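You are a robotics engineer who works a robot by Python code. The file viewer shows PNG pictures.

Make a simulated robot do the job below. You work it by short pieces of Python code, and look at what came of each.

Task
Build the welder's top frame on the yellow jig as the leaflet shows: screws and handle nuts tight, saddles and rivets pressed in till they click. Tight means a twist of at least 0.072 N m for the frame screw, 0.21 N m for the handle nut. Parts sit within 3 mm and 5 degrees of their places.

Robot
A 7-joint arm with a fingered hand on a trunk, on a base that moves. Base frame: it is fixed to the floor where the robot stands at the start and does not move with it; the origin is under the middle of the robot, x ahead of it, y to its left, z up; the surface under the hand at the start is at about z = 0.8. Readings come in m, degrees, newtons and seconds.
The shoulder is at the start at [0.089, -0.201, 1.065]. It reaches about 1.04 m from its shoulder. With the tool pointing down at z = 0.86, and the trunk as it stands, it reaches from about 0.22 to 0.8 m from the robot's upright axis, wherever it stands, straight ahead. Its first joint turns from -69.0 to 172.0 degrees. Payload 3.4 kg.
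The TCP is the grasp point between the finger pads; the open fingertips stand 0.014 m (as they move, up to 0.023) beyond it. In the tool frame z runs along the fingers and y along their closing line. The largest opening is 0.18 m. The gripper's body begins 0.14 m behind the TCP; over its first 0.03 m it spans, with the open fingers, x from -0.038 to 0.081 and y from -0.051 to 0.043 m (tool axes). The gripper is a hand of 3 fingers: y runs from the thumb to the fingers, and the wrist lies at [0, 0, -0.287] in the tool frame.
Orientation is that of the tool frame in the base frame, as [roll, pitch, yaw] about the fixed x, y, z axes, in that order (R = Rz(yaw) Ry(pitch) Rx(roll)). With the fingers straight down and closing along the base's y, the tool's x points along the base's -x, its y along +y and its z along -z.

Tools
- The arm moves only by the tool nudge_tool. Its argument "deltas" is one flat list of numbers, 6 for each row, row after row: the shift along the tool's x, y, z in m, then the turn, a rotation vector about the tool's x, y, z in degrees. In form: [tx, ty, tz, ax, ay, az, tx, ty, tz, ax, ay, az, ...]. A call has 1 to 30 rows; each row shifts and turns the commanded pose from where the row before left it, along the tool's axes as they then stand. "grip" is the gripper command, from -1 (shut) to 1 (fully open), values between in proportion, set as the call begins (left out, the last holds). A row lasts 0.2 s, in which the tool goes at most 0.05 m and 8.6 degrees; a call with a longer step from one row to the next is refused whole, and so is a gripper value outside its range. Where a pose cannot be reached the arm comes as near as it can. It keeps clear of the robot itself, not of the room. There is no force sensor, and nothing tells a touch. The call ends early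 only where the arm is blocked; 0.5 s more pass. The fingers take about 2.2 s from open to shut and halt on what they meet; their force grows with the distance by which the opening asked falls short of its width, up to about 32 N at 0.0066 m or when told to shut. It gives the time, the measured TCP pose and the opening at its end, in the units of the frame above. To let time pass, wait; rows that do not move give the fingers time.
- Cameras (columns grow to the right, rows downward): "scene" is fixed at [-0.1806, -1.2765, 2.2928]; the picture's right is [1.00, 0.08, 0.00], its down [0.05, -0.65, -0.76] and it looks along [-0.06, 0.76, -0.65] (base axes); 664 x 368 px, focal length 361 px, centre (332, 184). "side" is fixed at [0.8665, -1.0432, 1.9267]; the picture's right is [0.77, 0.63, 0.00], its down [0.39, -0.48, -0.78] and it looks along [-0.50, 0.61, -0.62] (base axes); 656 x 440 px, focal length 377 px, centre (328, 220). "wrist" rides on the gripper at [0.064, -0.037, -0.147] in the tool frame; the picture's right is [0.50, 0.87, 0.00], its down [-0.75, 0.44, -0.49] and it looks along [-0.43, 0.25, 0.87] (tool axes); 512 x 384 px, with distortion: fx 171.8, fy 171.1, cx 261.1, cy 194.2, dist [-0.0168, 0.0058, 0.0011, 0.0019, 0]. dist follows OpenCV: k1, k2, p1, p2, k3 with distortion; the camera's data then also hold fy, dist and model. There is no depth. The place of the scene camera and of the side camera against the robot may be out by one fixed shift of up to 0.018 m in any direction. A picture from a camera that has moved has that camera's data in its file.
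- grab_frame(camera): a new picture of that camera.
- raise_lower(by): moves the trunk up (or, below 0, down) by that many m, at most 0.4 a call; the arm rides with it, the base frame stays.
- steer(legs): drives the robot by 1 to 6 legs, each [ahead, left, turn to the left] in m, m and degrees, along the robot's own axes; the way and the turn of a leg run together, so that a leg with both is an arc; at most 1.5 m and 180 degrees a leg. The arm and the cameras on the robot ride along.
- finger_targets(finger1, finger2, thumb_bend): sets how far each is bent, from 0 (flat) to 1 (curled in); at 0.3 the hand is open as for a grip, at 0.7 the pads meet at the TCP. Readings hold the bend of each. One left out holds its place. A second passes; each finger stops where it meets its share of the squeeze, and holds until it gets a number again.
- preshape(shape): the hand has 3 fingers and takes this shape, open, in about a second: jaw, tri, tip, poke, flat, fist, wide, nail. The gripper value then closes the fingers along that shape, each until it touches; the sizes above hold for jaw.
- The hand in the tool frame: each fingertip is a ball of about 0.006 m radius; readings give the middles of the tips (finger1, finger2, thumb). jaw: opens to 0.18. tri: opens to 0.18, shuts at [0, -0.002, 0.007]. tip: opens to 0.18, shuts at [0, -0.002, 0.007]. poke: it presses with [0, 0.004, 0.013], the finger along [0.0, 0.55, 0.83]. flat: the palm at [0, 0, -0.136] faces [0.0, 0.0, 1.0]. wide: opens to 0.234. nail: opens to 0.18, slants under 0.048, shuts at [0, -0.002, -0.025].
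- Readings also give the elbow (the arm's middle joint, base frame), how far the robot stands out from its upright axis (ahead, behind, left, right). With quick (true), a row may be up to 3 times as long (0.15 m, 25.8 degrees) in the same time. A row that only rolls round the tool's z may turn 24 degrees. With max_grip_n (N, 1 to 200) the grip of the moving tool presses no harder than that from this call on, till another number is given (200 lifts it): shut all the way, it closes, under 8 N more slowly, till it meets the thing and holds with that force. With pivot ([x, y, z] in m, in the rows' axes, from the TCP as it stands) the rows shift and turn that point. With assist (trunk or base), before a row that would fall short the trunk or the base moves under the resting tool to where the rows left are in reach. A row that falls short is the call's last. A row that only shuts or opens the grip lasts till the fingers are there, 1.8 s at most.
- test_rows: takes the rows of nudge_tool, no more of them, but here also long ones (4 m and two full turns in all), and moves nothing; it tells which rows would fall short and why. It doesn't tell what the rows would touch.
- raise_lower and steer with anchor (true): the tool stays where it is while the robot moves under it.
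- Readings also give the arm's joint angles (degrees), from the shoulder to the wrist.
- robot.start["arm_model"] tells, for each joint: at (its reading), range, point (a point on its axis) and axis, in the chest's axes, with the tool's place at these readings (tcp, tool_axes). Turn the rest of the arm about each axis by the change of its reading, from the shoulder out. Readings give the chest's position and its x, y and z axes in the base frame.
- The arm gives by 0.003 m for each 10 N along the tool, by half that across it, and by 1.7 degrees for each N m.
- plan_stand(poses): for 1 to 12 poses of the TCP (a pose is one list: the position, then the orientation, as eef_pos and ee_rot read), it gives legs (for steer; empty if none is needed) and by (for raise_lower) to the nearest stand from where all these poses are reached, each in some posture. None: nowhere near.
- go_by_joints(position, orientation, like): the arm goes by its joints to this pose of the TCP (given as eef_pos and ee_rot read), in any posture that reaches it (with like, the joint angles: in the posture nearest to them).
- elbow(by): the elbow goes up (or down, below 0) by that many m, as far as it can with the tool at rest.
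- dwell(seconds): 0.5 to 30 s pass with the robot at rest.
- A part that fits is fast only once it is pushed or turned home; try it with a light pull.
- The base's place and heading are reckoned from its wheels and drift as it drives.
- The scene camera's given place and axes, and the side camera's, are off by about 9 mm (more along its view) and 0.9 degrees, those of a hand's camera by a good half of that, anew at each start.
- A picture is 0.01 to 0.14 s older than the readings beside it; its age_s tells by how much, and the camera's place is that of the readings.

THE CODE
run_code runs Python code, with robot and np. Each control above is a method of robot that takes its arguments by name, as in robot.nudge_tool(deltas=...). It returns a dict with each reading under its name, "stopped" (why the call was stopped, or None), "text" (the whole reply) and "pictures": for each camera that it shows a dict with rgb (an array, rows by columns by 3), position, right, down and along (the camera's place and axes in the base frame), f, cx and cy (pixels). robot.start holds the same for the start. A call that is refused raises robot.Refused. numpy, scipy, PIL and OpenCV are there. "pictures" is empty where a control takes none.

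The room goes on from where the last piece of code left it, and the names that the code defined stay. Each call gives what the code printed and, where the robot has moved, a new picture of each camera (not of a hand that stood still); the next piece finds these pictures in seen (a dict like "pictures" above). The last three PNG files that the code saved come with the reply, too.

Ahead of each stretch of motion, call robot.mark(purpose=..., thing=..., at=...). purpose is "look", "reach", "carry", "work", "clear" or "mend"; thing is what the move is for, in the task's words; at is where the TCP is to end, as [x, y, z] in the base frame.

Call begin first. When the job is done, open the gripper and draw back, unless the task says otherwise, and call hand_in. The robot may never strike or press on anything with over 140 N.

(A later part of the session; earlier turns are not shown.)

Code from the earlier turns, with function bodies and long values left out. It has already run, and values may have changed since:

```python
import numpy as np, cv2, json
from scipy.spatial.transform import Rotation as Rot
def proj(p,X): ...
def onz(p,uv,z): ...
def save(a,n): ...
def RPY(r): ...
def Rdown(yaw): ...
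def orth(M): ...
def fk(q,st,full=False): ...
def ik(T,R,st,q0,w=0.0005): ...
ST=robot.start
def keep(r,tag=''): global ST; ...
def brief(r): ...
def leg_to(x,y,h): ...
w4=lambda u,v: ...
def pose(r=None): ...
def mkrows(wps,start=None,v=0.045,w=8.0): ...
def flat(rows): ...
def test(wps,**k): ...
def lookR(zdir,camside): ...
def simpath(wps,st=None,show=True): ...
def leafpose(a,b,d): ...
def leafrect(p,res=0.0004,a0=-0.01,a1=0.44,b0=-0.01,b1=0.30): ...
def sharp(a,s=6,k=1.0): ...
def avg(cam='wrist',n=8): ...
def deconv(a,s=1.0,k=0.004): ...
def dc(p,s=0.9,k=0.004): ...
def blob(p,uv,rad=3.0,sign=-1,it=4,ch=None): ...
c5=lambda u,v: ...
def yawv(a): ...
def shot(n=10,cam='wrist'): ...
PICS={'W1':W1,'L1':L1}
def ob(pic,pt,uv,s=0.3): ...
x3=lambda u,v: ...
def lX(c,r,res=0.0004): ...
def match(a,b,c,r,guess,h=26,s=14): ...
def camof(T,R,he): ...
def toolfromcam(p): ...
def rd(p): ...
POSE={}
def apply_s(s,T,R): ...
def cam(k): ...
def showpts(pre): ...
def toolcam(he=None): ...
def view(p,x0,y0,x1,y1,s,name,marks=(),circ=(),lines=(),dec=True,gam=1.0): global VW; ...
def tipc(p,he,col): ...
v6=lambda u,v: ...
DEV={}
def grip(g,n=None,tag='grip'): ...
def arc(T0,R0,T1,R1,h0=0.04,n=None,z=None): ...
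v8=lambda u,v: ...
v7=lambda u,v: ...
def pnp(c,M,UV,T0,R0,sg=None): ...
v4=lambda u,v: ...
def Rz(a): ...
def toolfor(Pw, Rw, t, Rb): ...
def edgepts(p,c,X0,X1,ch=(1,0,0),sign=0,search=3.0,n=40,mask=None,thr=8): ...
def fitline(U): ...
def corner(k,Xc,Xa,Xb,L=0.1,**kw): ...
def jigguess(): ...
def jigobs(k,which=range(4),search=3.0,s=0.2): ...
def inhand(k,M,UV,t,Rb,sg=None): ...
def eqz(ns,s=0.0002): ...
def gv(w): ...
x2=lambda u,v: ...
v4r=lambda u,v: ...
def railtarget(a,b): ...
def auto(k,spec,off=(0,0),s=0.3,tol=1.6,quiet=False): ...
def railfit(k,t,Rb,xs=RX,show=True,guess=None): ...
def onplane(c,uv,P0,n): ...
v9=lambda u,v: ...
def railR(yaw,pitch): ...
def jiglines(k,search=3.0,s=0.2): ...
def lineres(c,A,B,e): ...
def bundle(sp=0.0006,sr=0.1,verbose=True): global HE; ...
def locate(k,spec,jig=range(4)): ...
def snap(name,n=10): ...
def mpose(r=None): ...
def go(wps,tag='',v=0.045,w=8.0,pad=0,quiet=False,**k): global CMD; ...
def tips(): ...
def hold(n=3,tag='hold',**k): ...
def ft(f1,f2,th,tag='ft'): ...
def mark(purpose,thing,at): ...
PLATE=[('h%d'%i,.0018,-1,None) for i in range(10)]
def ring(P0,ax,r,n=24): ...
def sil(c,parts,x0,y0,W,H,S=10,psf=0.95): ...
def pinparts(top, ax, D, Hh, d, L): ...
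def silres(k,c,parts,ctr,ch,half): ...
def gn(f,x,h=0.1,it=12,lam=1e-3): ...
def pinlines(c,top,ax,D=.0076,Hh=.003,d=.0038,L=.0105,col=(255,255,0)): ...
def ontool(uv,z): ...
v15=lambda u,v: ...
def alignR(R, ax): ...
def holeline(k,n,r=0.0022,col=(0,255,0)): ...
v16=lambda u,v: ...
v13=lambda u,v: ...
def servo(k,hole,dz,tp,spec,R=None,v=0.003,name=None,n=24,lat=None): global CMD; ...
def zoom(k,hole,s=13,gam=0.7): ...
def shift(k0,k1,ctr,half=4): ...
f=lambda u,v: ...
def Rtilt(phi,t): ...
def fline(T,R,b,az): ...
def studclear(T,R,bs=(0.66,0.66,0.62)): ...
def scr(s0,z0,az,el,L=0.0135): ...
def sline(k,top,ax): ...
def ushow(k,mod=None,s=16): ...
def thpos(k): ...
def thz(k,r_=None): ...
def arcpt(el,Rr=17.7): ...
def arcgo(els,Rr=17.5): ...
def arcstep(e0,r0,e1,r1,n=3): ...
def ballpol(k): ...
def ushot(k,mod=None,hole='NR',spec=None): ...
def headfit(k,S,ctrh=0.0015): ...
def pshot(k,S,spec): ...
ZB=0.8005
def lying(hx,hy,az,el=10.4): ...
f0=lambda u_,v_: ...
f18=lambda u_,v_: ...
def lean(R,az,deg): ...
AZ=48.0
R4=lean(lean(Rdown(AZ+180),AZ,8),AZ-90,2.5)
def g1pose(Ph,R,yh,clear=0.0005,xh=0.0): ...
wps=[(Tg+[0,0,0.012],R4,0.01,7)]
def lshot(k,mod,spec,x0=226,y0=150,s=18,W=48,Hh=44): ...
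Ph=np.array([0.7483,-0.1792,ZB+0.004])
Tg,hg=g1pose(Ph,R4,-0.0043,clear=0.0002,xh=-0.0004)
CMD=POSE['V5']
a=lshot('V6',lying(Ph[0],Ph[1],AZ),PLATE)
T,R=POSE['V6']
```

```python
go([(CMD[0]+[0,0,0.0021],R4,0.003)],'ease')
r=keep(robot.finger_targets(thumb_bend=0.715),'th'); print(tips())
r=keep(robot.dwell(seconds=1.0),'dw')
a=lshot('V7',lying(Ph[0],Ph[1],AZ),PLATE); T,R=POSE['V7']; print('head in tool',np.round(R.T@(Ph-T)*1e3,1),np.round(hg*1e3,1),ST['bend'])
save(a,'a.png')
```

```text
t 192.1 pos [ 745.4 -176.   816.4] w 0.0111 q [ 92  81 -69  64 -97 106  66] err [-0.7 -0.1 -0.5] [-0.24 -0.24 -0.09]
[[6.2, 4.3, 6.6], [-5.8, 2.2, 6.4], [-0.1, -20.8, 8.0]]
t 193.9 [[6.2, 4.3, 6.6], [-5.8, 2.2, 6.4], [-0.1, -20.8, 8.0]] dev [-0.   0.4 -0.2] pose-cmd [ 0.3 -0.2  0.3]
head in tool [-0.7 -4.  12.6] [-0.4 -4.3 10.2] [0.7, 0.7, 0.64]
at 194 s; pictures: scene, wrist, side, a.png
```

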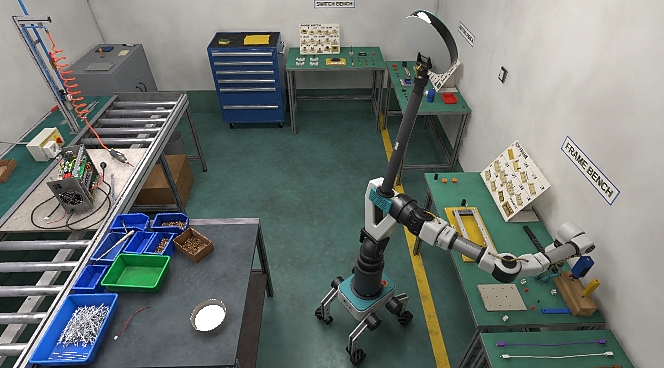

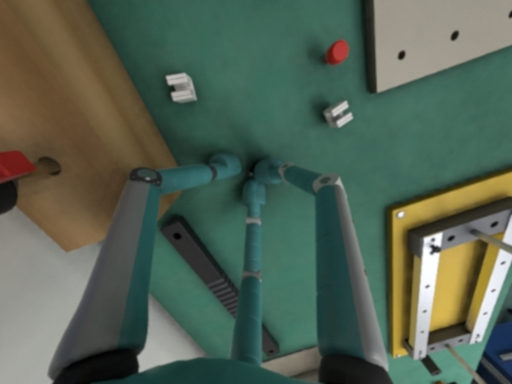

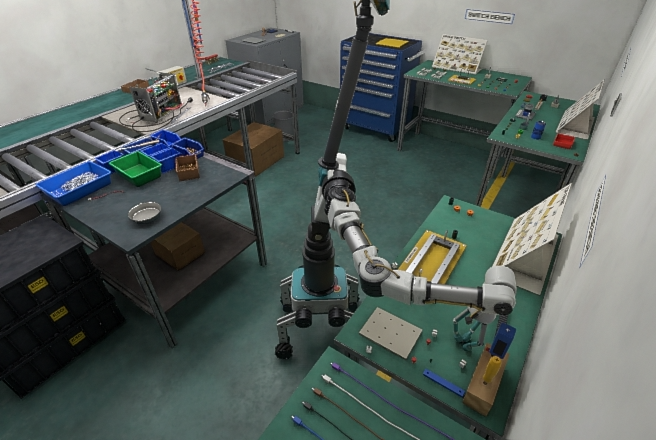

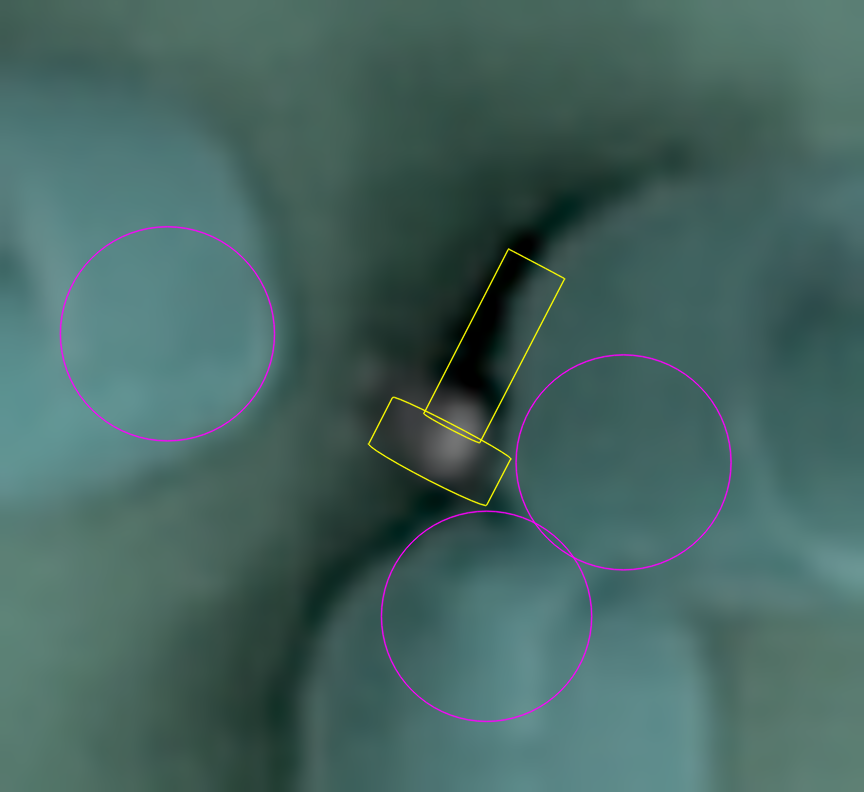

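```python
r=keep(robot.finger_targets(thumb_bend=0.625),'th'); print(tips())
ZB=0.8016; Ph=onz(cam('V7'),proj(cam('V7'),Ph),ZB+0.004); print(np.round(Ph*1e3,1))
R4=lean(lean(Rdown(AZ+180),AZ,8),AZ-90,0.8)
Tg,hg=g1pose(Ph,R4,-0.0043,clear=0.0001,xh=-0.0002); print(np.round(Tg*1e3,1),np.round(hg*1e3,1))
go([(Tg+[0,0,0.0015],R4,0.002)],'ease')
r=keep(robot.finger_targets(thumb_bend=0.663),'th'); print(tips())
a=lshot('V8',lying(Ph[0],Ph[1],AZ),PLATE); T,R=POSE['V8']; print('head in tool',np.round(R.T@(Ph-T)*1e3,1),np.round(hg*1e3,1),ST['bend'])
save(a,'a.png')
```

```text
[[6.2, 4.3, 6.6], [-5.8, 2.2, 6.4], [0.4, -25.5, 8.5]]
[ 748.3 -179.5  805.6]
[ 746.  -175.8  815.9] [-0.2 -4.3 10.3]
t 195.9 pos [ 745.9 -175.   815.6] w 0.0154 q [ 92  82 -69  66 -98 106  67] err [-0.1  0.9 -1.8] [ 0.19 -0.07 -0.  ]
[[6.2, 4.3, 6.6], [-5.8, 2.2, 6.4], [0.2, -16.4, 7.1]]
t 197.3 [[6.2, 4.3, 6.6], [-5.8, 2.2, 6.4], [0.2, -16.4, 7.1]] dev [-0.4  0.1 -0.2] pose-cmd [-0.3  0.3 -1.4]
head in tool [-0.1 -4.8 10.4] [-0.2 -4.3 10.3] [0.7, 0.7, 0.65]
at 197 s; pictures: scene, wrist, side, a.png
```

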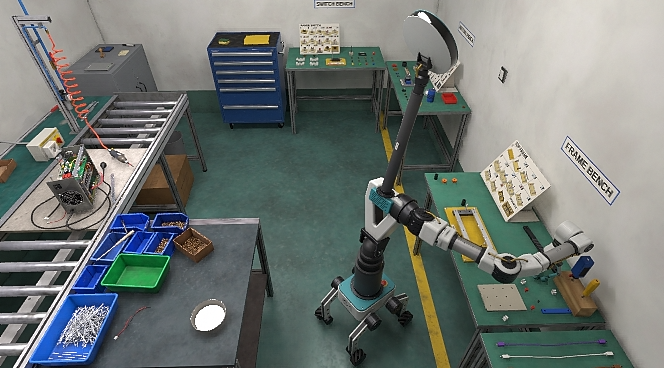

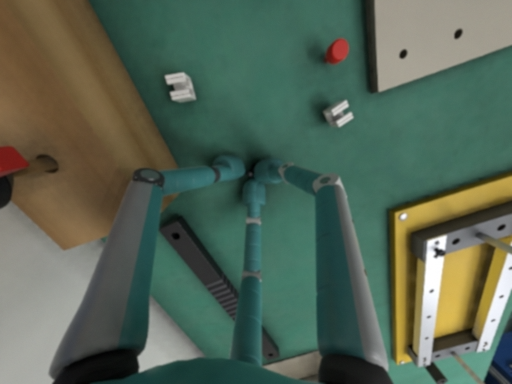

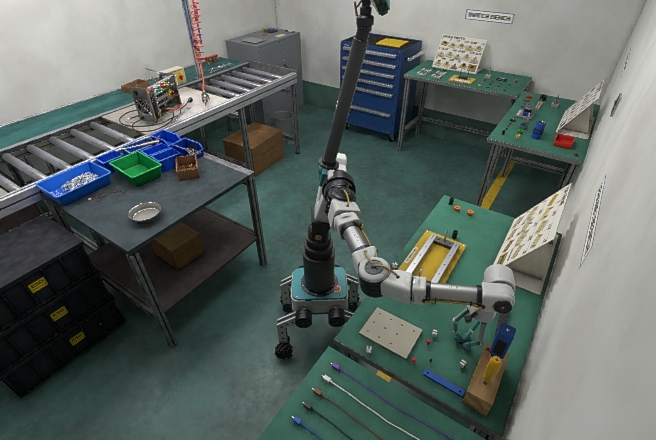

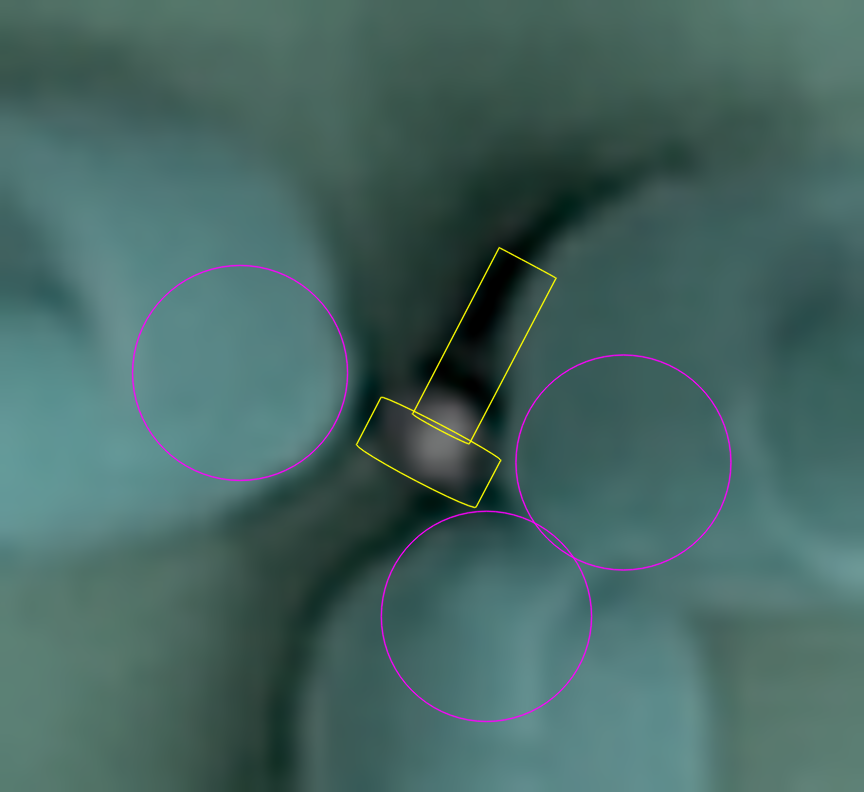

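```python
r=keep(robot.finger_targets(thumb_bend=0.715),'th'); print(tips())
r=keep(robot.dwell(seconds=1.0),'dw')
a=lshot('V9',lying(Ph[0],Ph[1],AZ),PLATE); T,R=POSE['V9']; print('head in tool',np.round(R.T@(Ph-T)*1e3,1),np.round(hg*1e3,1),ST['bend'])
save(a,'a.png')
```

```text
[[6.2, 4.3, 6.6], [-5.8, 2.2, 6.4], [-0.1, -13.2, 8.5]]
t 199.1 [[6.2, 4.3, 6.6], [-5.8, 2.2, 6.4], [-0.1, -13.2, 8.5]] dev [-0.4  0.2  0.1] pose-cmd [-0.1  0.1 -0.5]
head in tool [-0.3 -4.4 11.4] [-0.2 -4.3 10.3] [0.7, 0.7, 0.68]
at 199 s; pictures: scene, wrist, side, a.png
```

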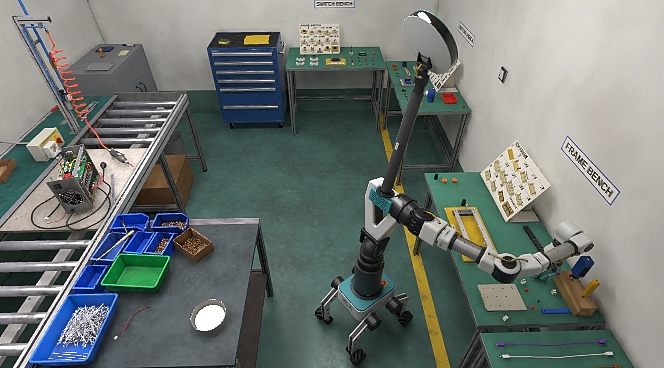

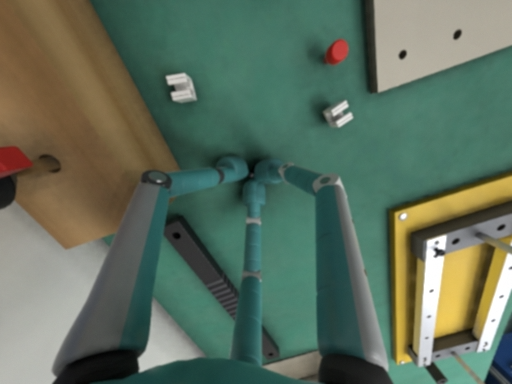

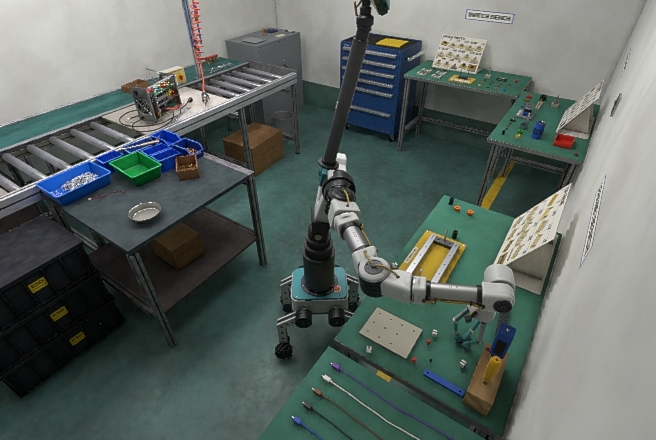

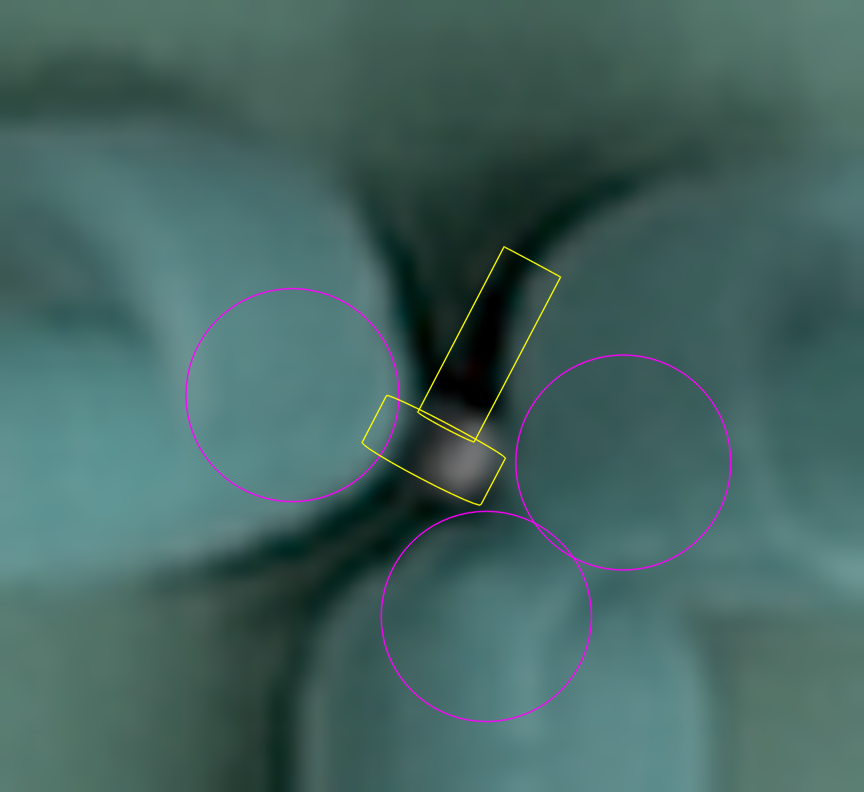

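```python
mark('mend','frame screw',CMD[0]+[0,0,0.02])
go([(CMD[0]+[0,0,0.005],R4,0.0017),(CMD[0]+[0,0,0.02],R4,0.006)],'lift')
a=lshot('V10',None,PLATE); print(ST['bend'])
save(a,'a.png')
```

```text
t 200.8 pos [ 746.2 -175.   837.1] w 0.0 q [ 99  82 -74  65 -98 108  67] err [ 0.2  0.8 -0.3] [ 0.26  0.01 -0.02]
t 200.8 [[6.5, 3.2, 7.3], [-5.8, 2.2, 6.4], [0.1, -10.8, 7.4]] dev [ 0.6 -0.2  0.3] pose-cmd [ 0.   0.9 -0.6]
[0.7, 0.7, 0.69]
at 201 s; pictures: scene, wrist, side, a.png
```

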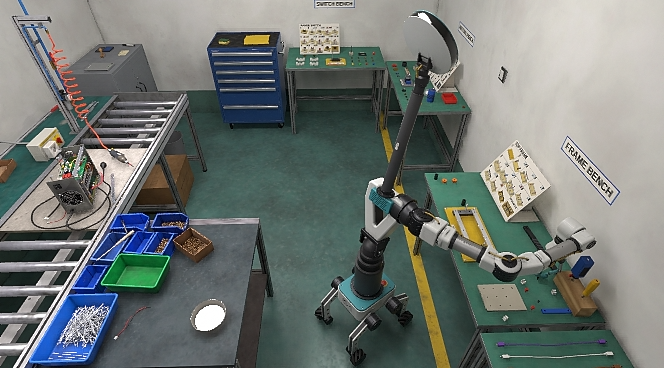

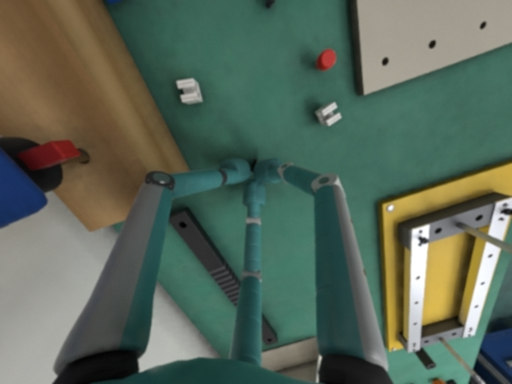

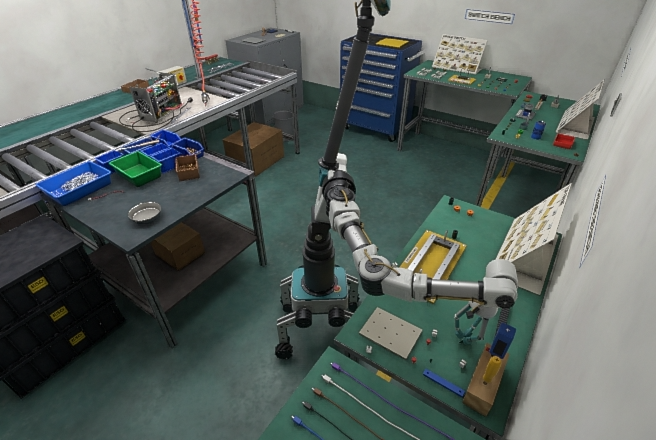

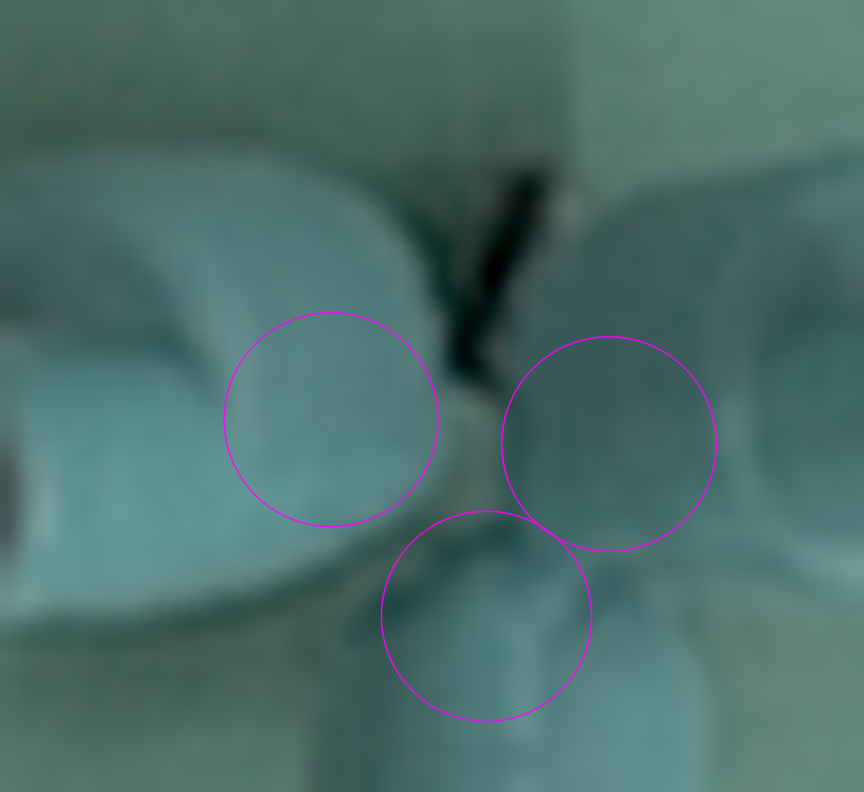

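```python
r=keep(robot.finger_targets(thumb_bend=0.635),'th'); print(tips())
a=lshot('V11',None,PLATE)
save(a,'a.png')
```

```text
[[6.5, 3.2, 7.3], [-5.8, 2.2, 6.4], [-0.2, -21.5, 6.9]]
t 202.1 [[6.5, 3.2, 7.3], [-5.8, 2.2, 6.4], [-0.2, -21.5, 6.9]] dev [ 0.5 -0.2  0.3] pose-cmd [-0.   0.9 -0.8]
at 202 s; pictures: scene, wrist, side, a.png
```

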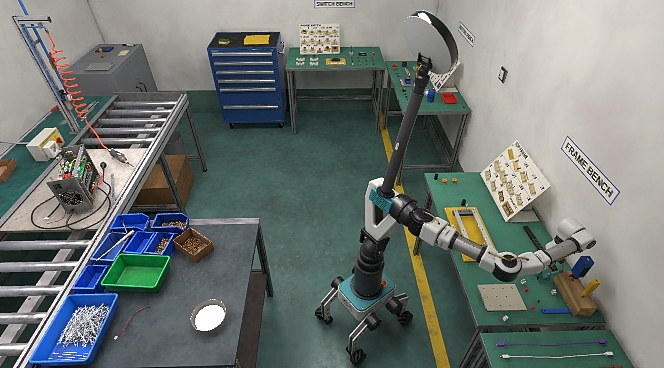

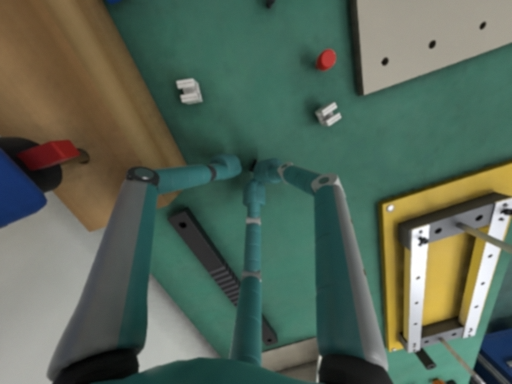

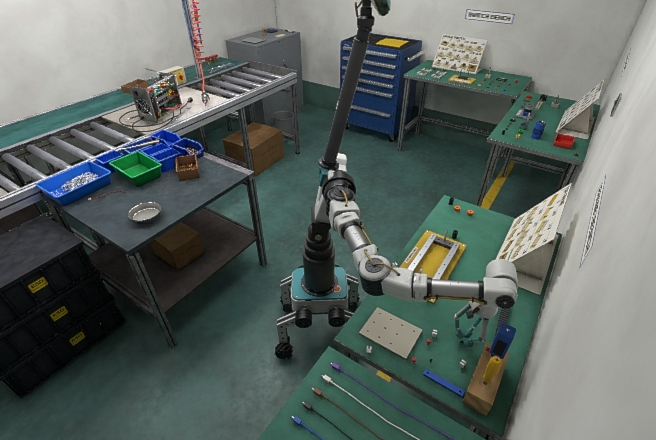

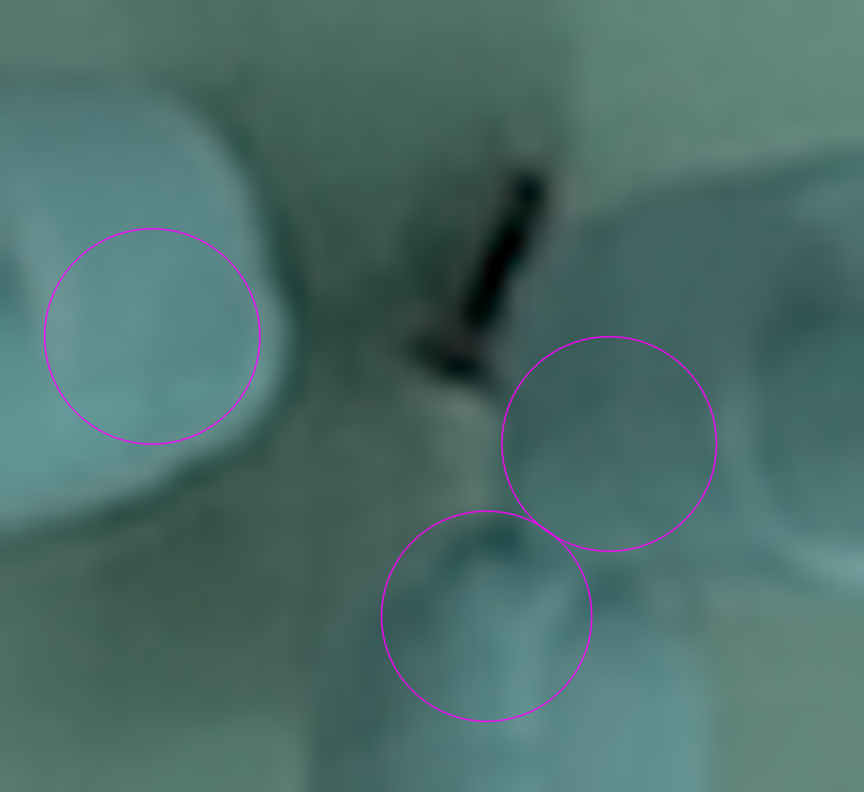

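```python
c=cam('V11'); Ph=onz(c,VW(457,356),ZB+0.004); Pt=onz(c,VW(532,175),ZB+0.002); AZ=np.degrees(np.arctan2(*(Ph-Pt)[1::-1])); print(np.round(Ph*1e3,1),np.round(Pt*1e3,1),AZ,np.linalg.norm(Ph-Pt))
R4=lean(Rdown(AZ+180),AZ+90,3.5)
Tg,hg=g1pose(Ph,R4,-0.0052,clear=0.0001,xh=0.0); print(np.round(Tg*1e3,1),np.round(hg*1e3,1))
CMD=POSE['V11']
mark('mend','frame screw',Tg)
go([(Tg+[0,0,0.008],R4,0.004,3),(Tg,R4,0.003)],'down')
a=lshot('V12',lying(Ph[0],Ph[1],AZ),PLATE); T,R=POSE['V12']; print('head in tool',np.round(R.T@(Ph-T)*1e3,1),np.round(hg*1e3,1),ST['bend'])
save(a,'a.png')
```

```text
[ 746.4 -178.7  805.6] [ 739.2 -188.3  803.6] 53.24578349952663 0.012147044044407092
[ 741.7 -175.2  815.4] [ 0.  -5.2 10.1]
t 204.0 pos [ 741.8 -174.3  815.1] w 0.0113 q [ 95  90 -75  78 -95  95  67] err [ 0.1  0.9 -0.2] [ 0.02 -0.28  0.07]
t 204.0 [[6.5, 3.2, 7.3], [-5.8, 2.2, 6.4], [0.0, -21.4, 8.1]] dev [-0.2 -0.5 -0. ] pose-cmd [-0.5  0.1 -0.1]
head in tool [-0.1 -5.6 10. ] [ 0.  -5.2 10.1] [0.7, 0.7, 0.63]
at 204 s; pictures: scene, wrist, side, a.png
```

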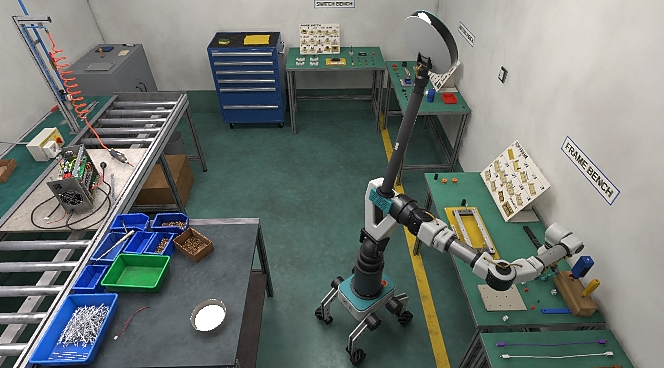

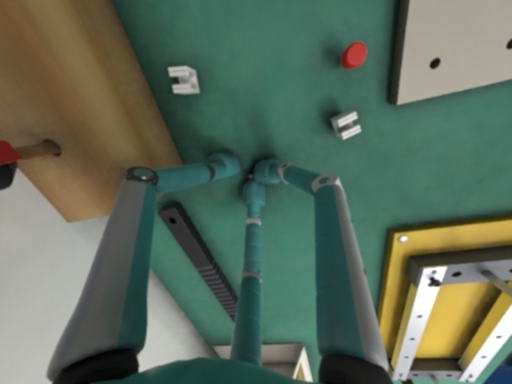

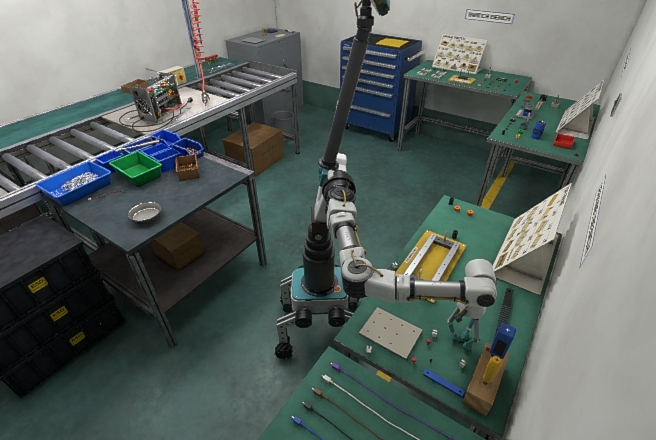

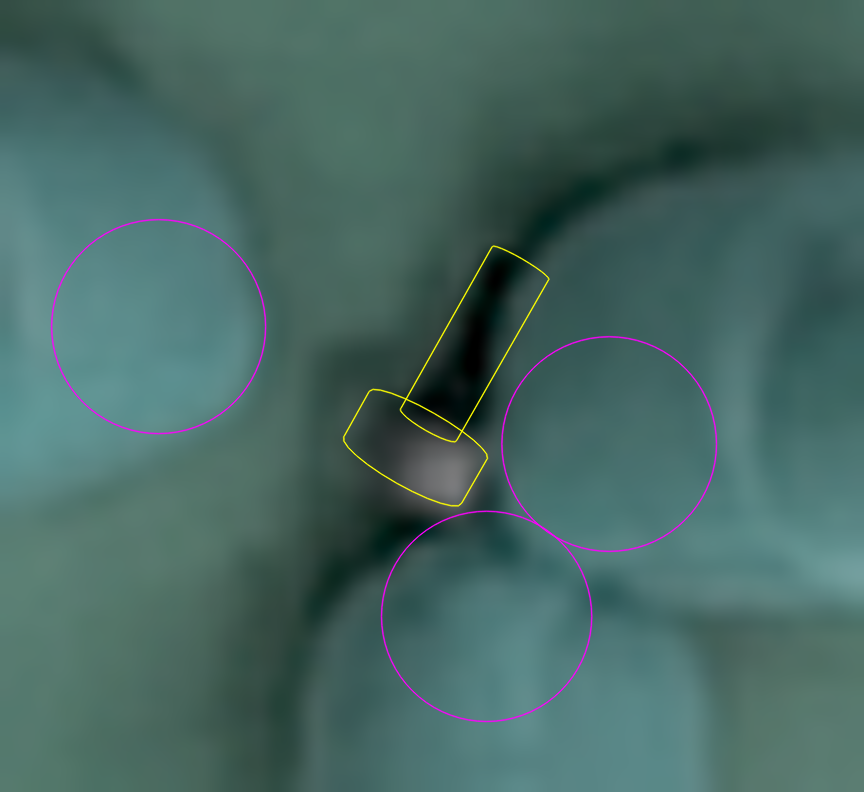

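```python
r=keep(robot.finger_targets(thumb_bend=0.72),'th'); print(tips())
r=keep(robot.dwell(seconds=1.5),'dw')
a=lshot('V13',lying(Ph[0],Ph[1],AZ),PLATE); T,R=POSE['V13']; print('head in tool',np.round(R.T@(Ph-T)*1e3,1),np.round(hg*1e3,1),ST['bend'])
save(a,'a.png')
```

```text
[[5.4, 3.0, 8.3], [-5.6, 2.9, 7.3], [0.5, -15.8, 7.4]]
t 206.5 [[5.4, 3.0, 8.3], [-5.6, 2.9, 7.3], [0.5, -15.8, 7.4]] dev [-0.1 -0.5 -0. ] pose-cmd [-0.3  0.2  0.3]
head in tool [ 0.  -5.5 10.5] [ 0.  -5.2 10.1] [0.7, 0.7, 0.66]
at 207 s; pictures: scene, wrist, side, a.png
```

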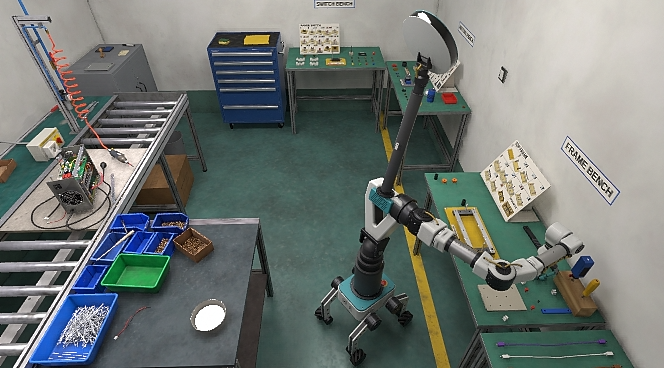

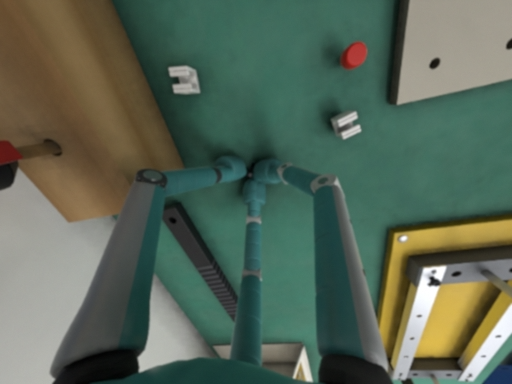

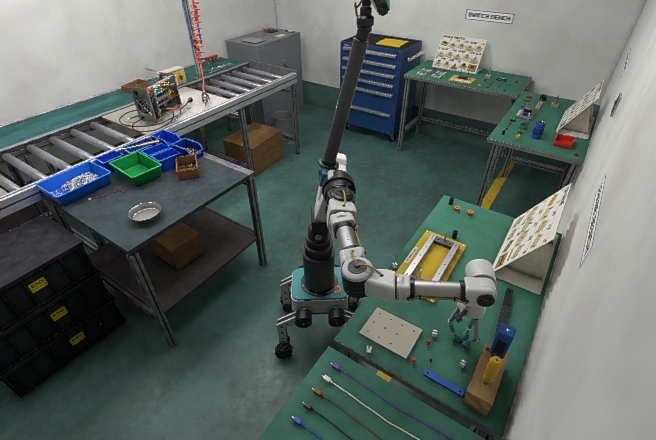

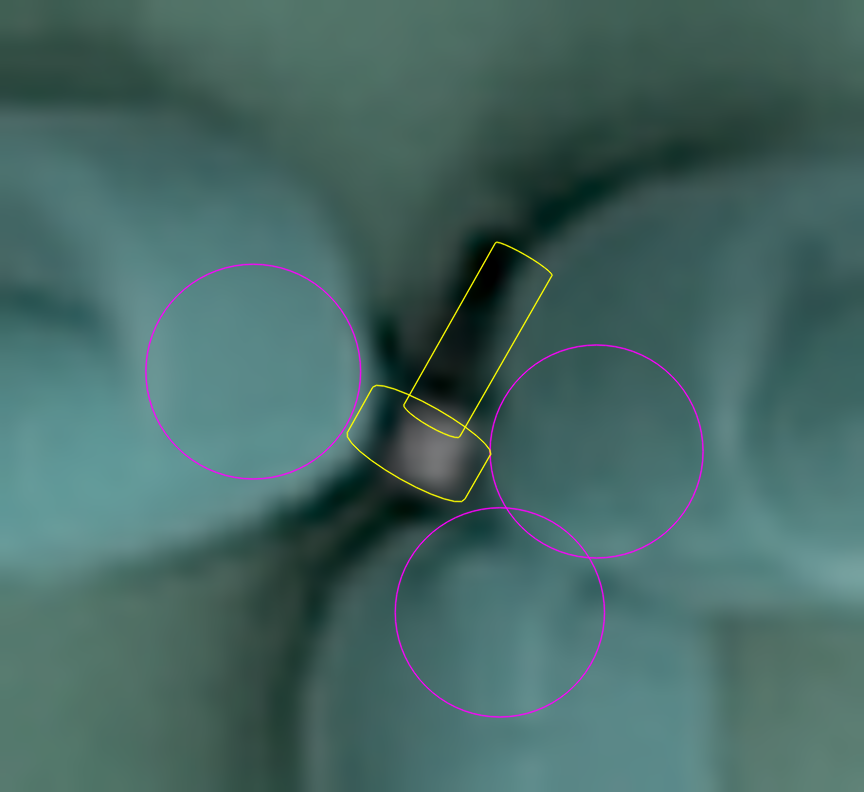

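```python
r=keep(robot.nudge_tool(deltas=[0]*6,max_grip_n=8),'f'); print(tips(),r['bend'])
r=keep(robot.finger_targets(thumb_bend=0.72),'th'); print(tips(),r['bend'])
a=lshot('V14',lying(Ph[0],Ph[1],AZ),PLATE); T,R=POSE['V14']; print('head in tool',np.round(R.T@(Ph-T)*1e3,1),np.round(hg*1e3,1),ST['bend'])
print(shift('V13','V14',(150,178),7),shift('V13','V14',(228,170),7),shift('V13','V14',(270,170),7),shift('V13','V14',(325,183),7))
save(a,'a.png')
```

```text
[[6.1, 3.6, 6.8], [-6.3, 3.4, 6.6], [0.1, -12.2, 7.9]] [0.7, 0.7, 0.68]
[[6.7, 3.7, 8.5], [-6.3, 3.6, 8.9], [-0.1, -7.2, 6.4]] [0.69, 0.69, 0.68]
t 208.3 [[6.7, 3.7, 8.5], [-6.3, 3.6, 8.9], [-0.1, -7.2, 6.4]] dev [-0.2 -0.5 -0.1] pose-cmd [0.1 0.6 1.4]
head in tool [ 0.6 -5.3 11.6] [ 0.  -5.2 10.1] [0.69, 0.69, 0.68]
[ 0.56  2.5  -0.4 ] [0.78 3.   1.3 ] [ 0.98  0.7  -0.5 ] [ 0.99 -0.5   0.  ]
at 208 s; pictures: scene, wrist, side, a.png
```

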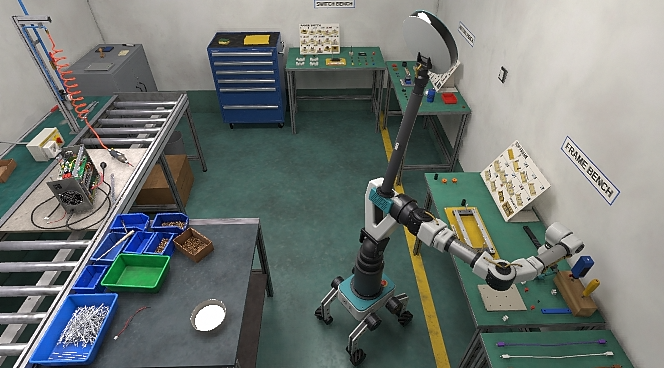

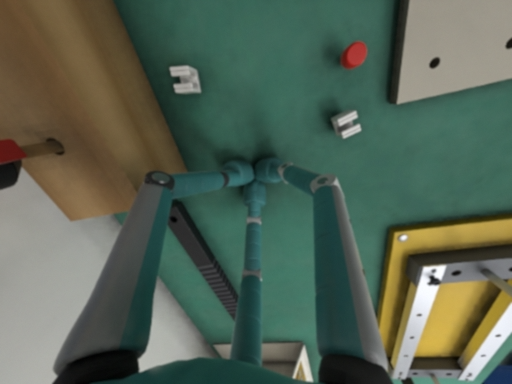

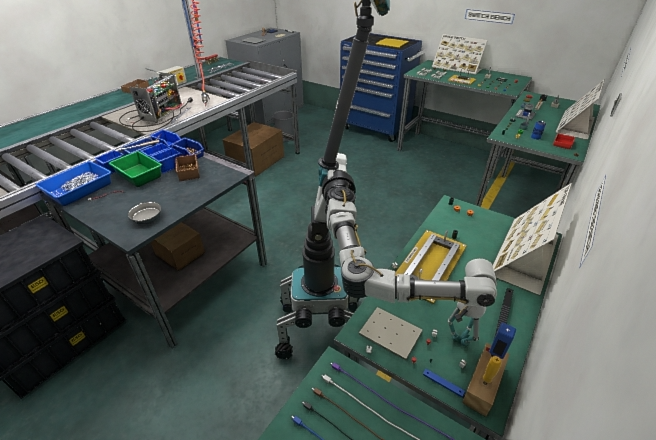

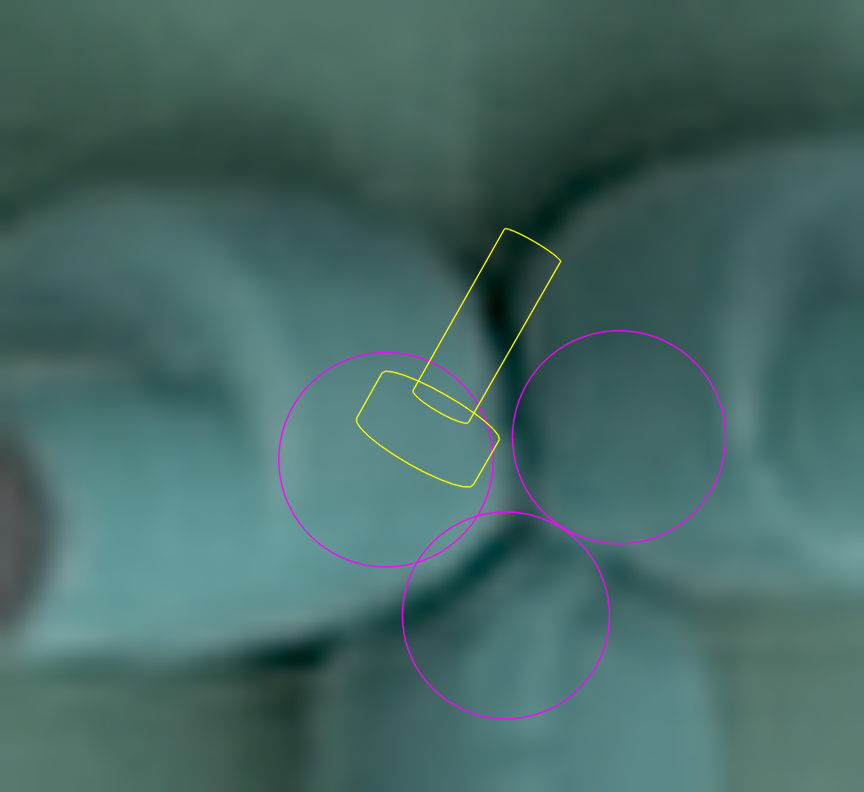

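```python
CMD=POSE['V14']; T0,R0=CMD
Tn=T0+[-0.03,0.005,0.04]; Rn=Rdown(225)
mark('mend','frame screw',Tn)
go([(T0+[0,0,0.006],R0,0.002),(T0+[0,0,0.016],R0,0.01),(Tn,Rn,0.02)],'up')
snap('V15',24); auto('V15',PLATE,quiet=True); jiglines('V15'); bundle(verbose=False); print(tips())
c=cam('V15'); uv=proj(c,Ph); print(uv)
view(PICS['V15'],uv[0]-25,uv[1]-22,uv[0]+25,uv[1]+22,16,'a.png',gam=.7,lines=sline('V15',*lying(Ph[0],Ph[1],AZ)))
T,R=POSE['V15']
for t in ([0.083,0.048,0.007],[-0.083,0.048,0.007],[0,-0.103,0.007]): print(np.round((T+R@np.array(t))*1e3))
```

```text
t 210.1 pos [ 713.3 -169.3  853.2] w 0.0 q [ 97  91 -72  80 -92 102  76] err [ 1.4  0.3 -3.6] [-0.02  0.15  0.01]
[[7.5, 1.2, 8.6], [-7.0, 5.0, 6.7], [-0.4, -1.9, 6.1]]
[225.42597423 164.78867817]
[ 619. -194.  847.]
[737. -77. 847.]
[ 784. -243.  847.]
at 210 s; pictures: scene, wrist, side, a.png
```

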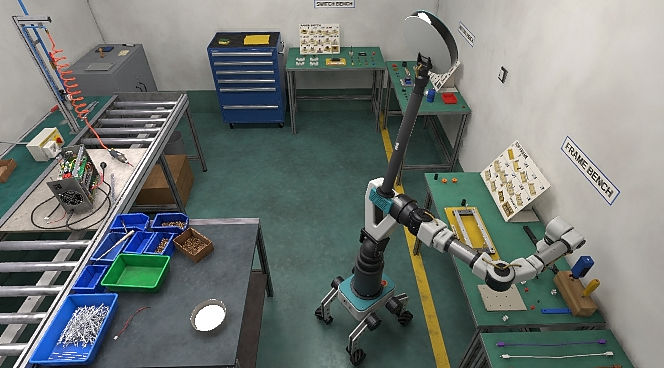

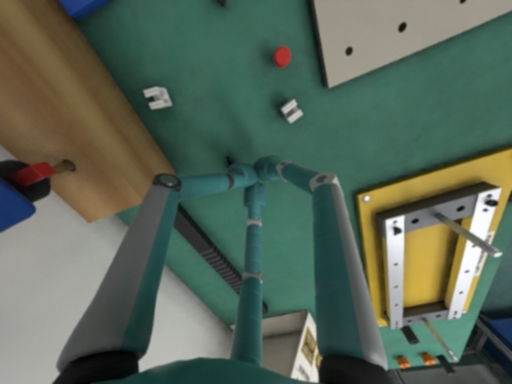

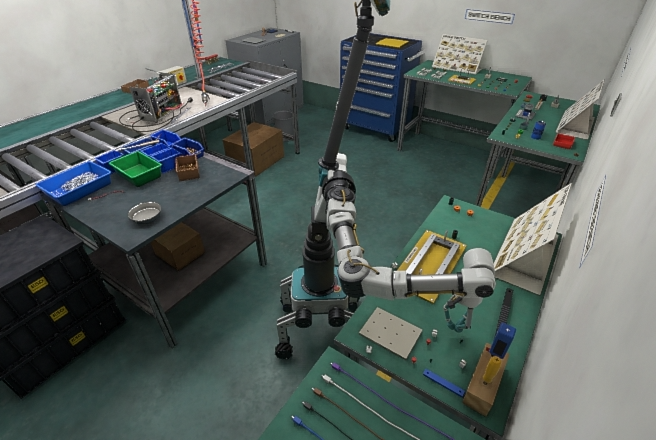

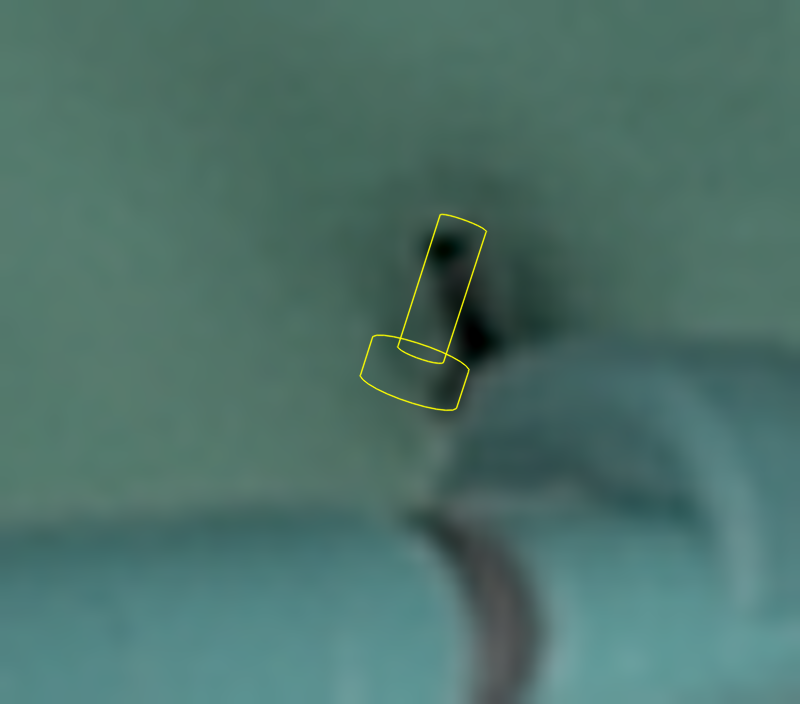

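```python
r=keep(robot.preshape(shape='nail'),'nail'); print(r['text'])
snap('V16',32); auto('V16',PLATE,quiet=True); jiglines('V16'); bundle(verbose=False); print(tips())
c=cam('V16'); uv=proj(c,Ph); print(uv)
view(PICS['V16'],uv[0]-15,uv[1]-16,uv[0]+21,uv[1]+14,24,'a.png',gam=.7)
```

```text
time: 211.0
eef_pos: [0.7124, -0.1765, 0.8533]
ee_rot: [179.8, -0.2, -135.1]
gripper_width: 0.1788
shape: nail
bend: [0.3, 0.31, 0.31]
fingertips: [[0.0824, 0.0478, 0.0087], [-0.0812, 0.0479, 0.0077], [0.0006, -0.0955, 0.0067]]
joint angles: [96.8, 91.1, -71.7, 80.5, -92.1, 101.9, 76.3]
elbow: [0.4233, -0.3854, 1.0744]
trunk travel left (down, up): [-0.178, 0.365]
robot x, y, heading: [-0.0471, -0.0225, 42.2]
stands out: [0.551, 0.285, 0.254, 0.735]
chest position: [0.007, 0.0212, 1.0722]
chest axes: [[0.7229, 0.652, -0.2288], [-0.6685, 0.7437, 0.0068], [0.1746, 0.148, 0.9734]]
[[82.4, 47.8, 8.7], [-81.2, 47.9, 7.7], [0.6, -95.5, 6.7]]
[225.14642058 165.13448017]
at 211 s; pictures: scene, wrist, side, a.png
```

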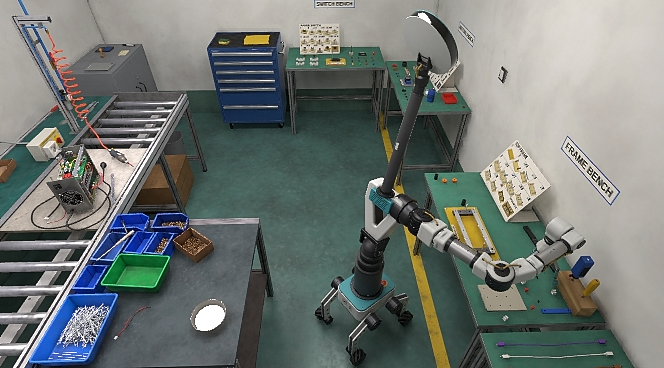

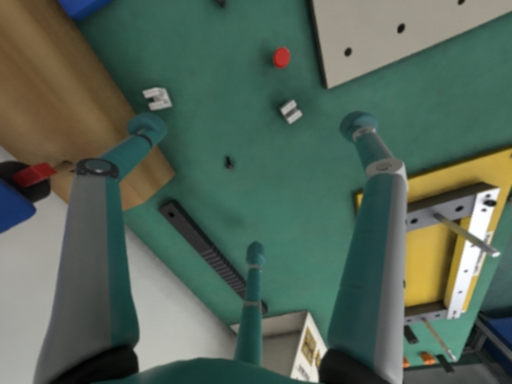

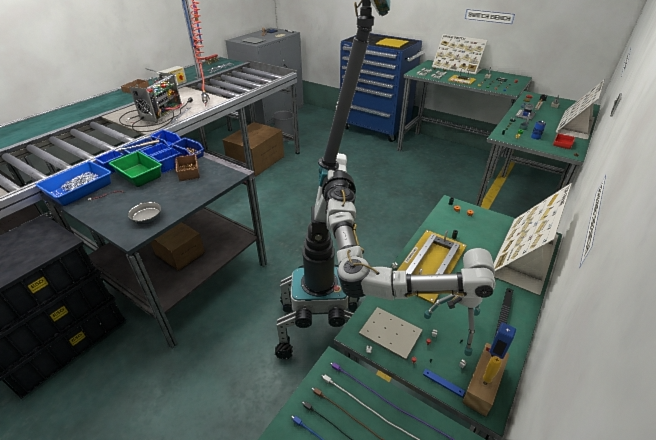

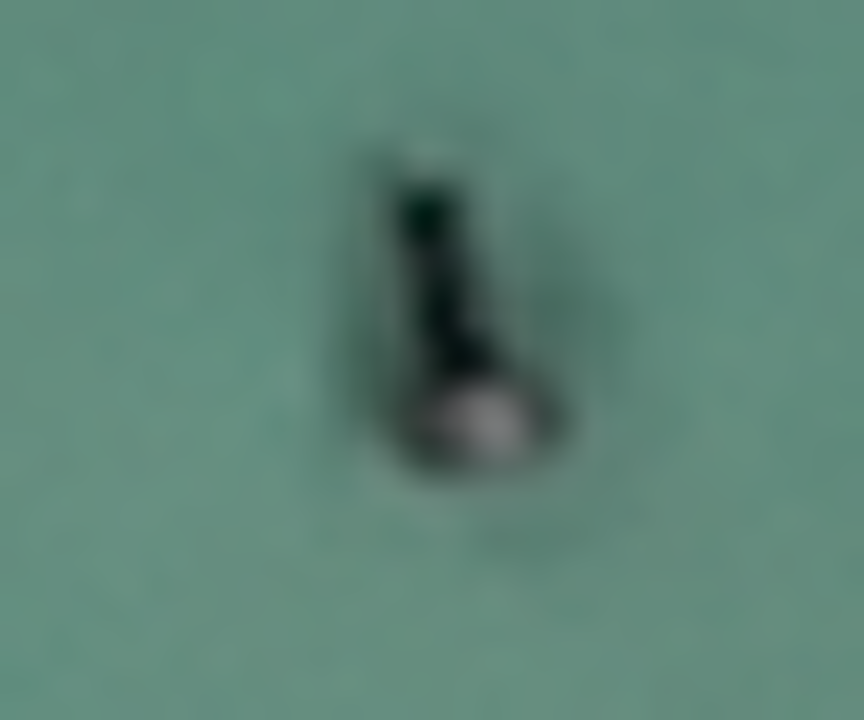

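```python
c=cam('V16'); Ph=onz(c,VW(475,420),ZB+0.004); Pt=onz(c,VW(422,186),ZB+0.002); AZ=np.degrees(np.arctan2(*(Ph-Pt)[1::-1])); print(np.round(Ph*1e3,1),np.round(Pt*1e3,1),AZ,np.linalg.norm(Ph-Pt))
CMD=POSE['V16']; R5=Rdown(AZ+180)
Tn=np.r_[(Ph-R5@np.array([0,-0.002,0]))[:2],0.825]
mark('mend','frame screw',np.r_[Tn[:2],0.785])
go([(CMD[0]+[0.002,0,0],Rdown(225+(AZ+180-225)*0.8),0.01,4.0),(Tn+[0,0,0.012],R5,0.01),(Tn,R5,0.008)],'nail',grip=gv(0.018))
print(tips(),ST['bend'])
a=lshot('V17',lying(Ph[0],Ph[1],AZ),PLATE,x0=215,y0=150,W=80,Hh=70,s=11); save(a,'a.png')
view(PICS['V17'],0,0,512,384,2,'b.png',gam=.8)
```

```text
[ 741.9 -176.2  805.6] [ 740.7 -188.   803.6] 84.27756879747479 0.011989201174112089
t 214.4 pos [ 740.4 -176.1  824.3] w 0.0184 q [ 93  89 -71  74 -93  98  33] err [ 0.5 -0.1 -0.7] [-0.36 -0.03 -0.07]
[[12.7, 6.7, -25.8], [-13.0, 8.7, -24.9], [0.2, -16.1, -24.9]] [0.71, 0.71, 0.48]
t 214.4 [[12.7, 6.7, -25.8], [-13.0, 8.7, -24.9], [0.2, -16.1, -24.9]] dev [-0.6  0.4  0.8] pose-cmd [-0.2 -0.1  0. ]
at 214 s; pictures: scene, wrist, side, a.png, b.png
```

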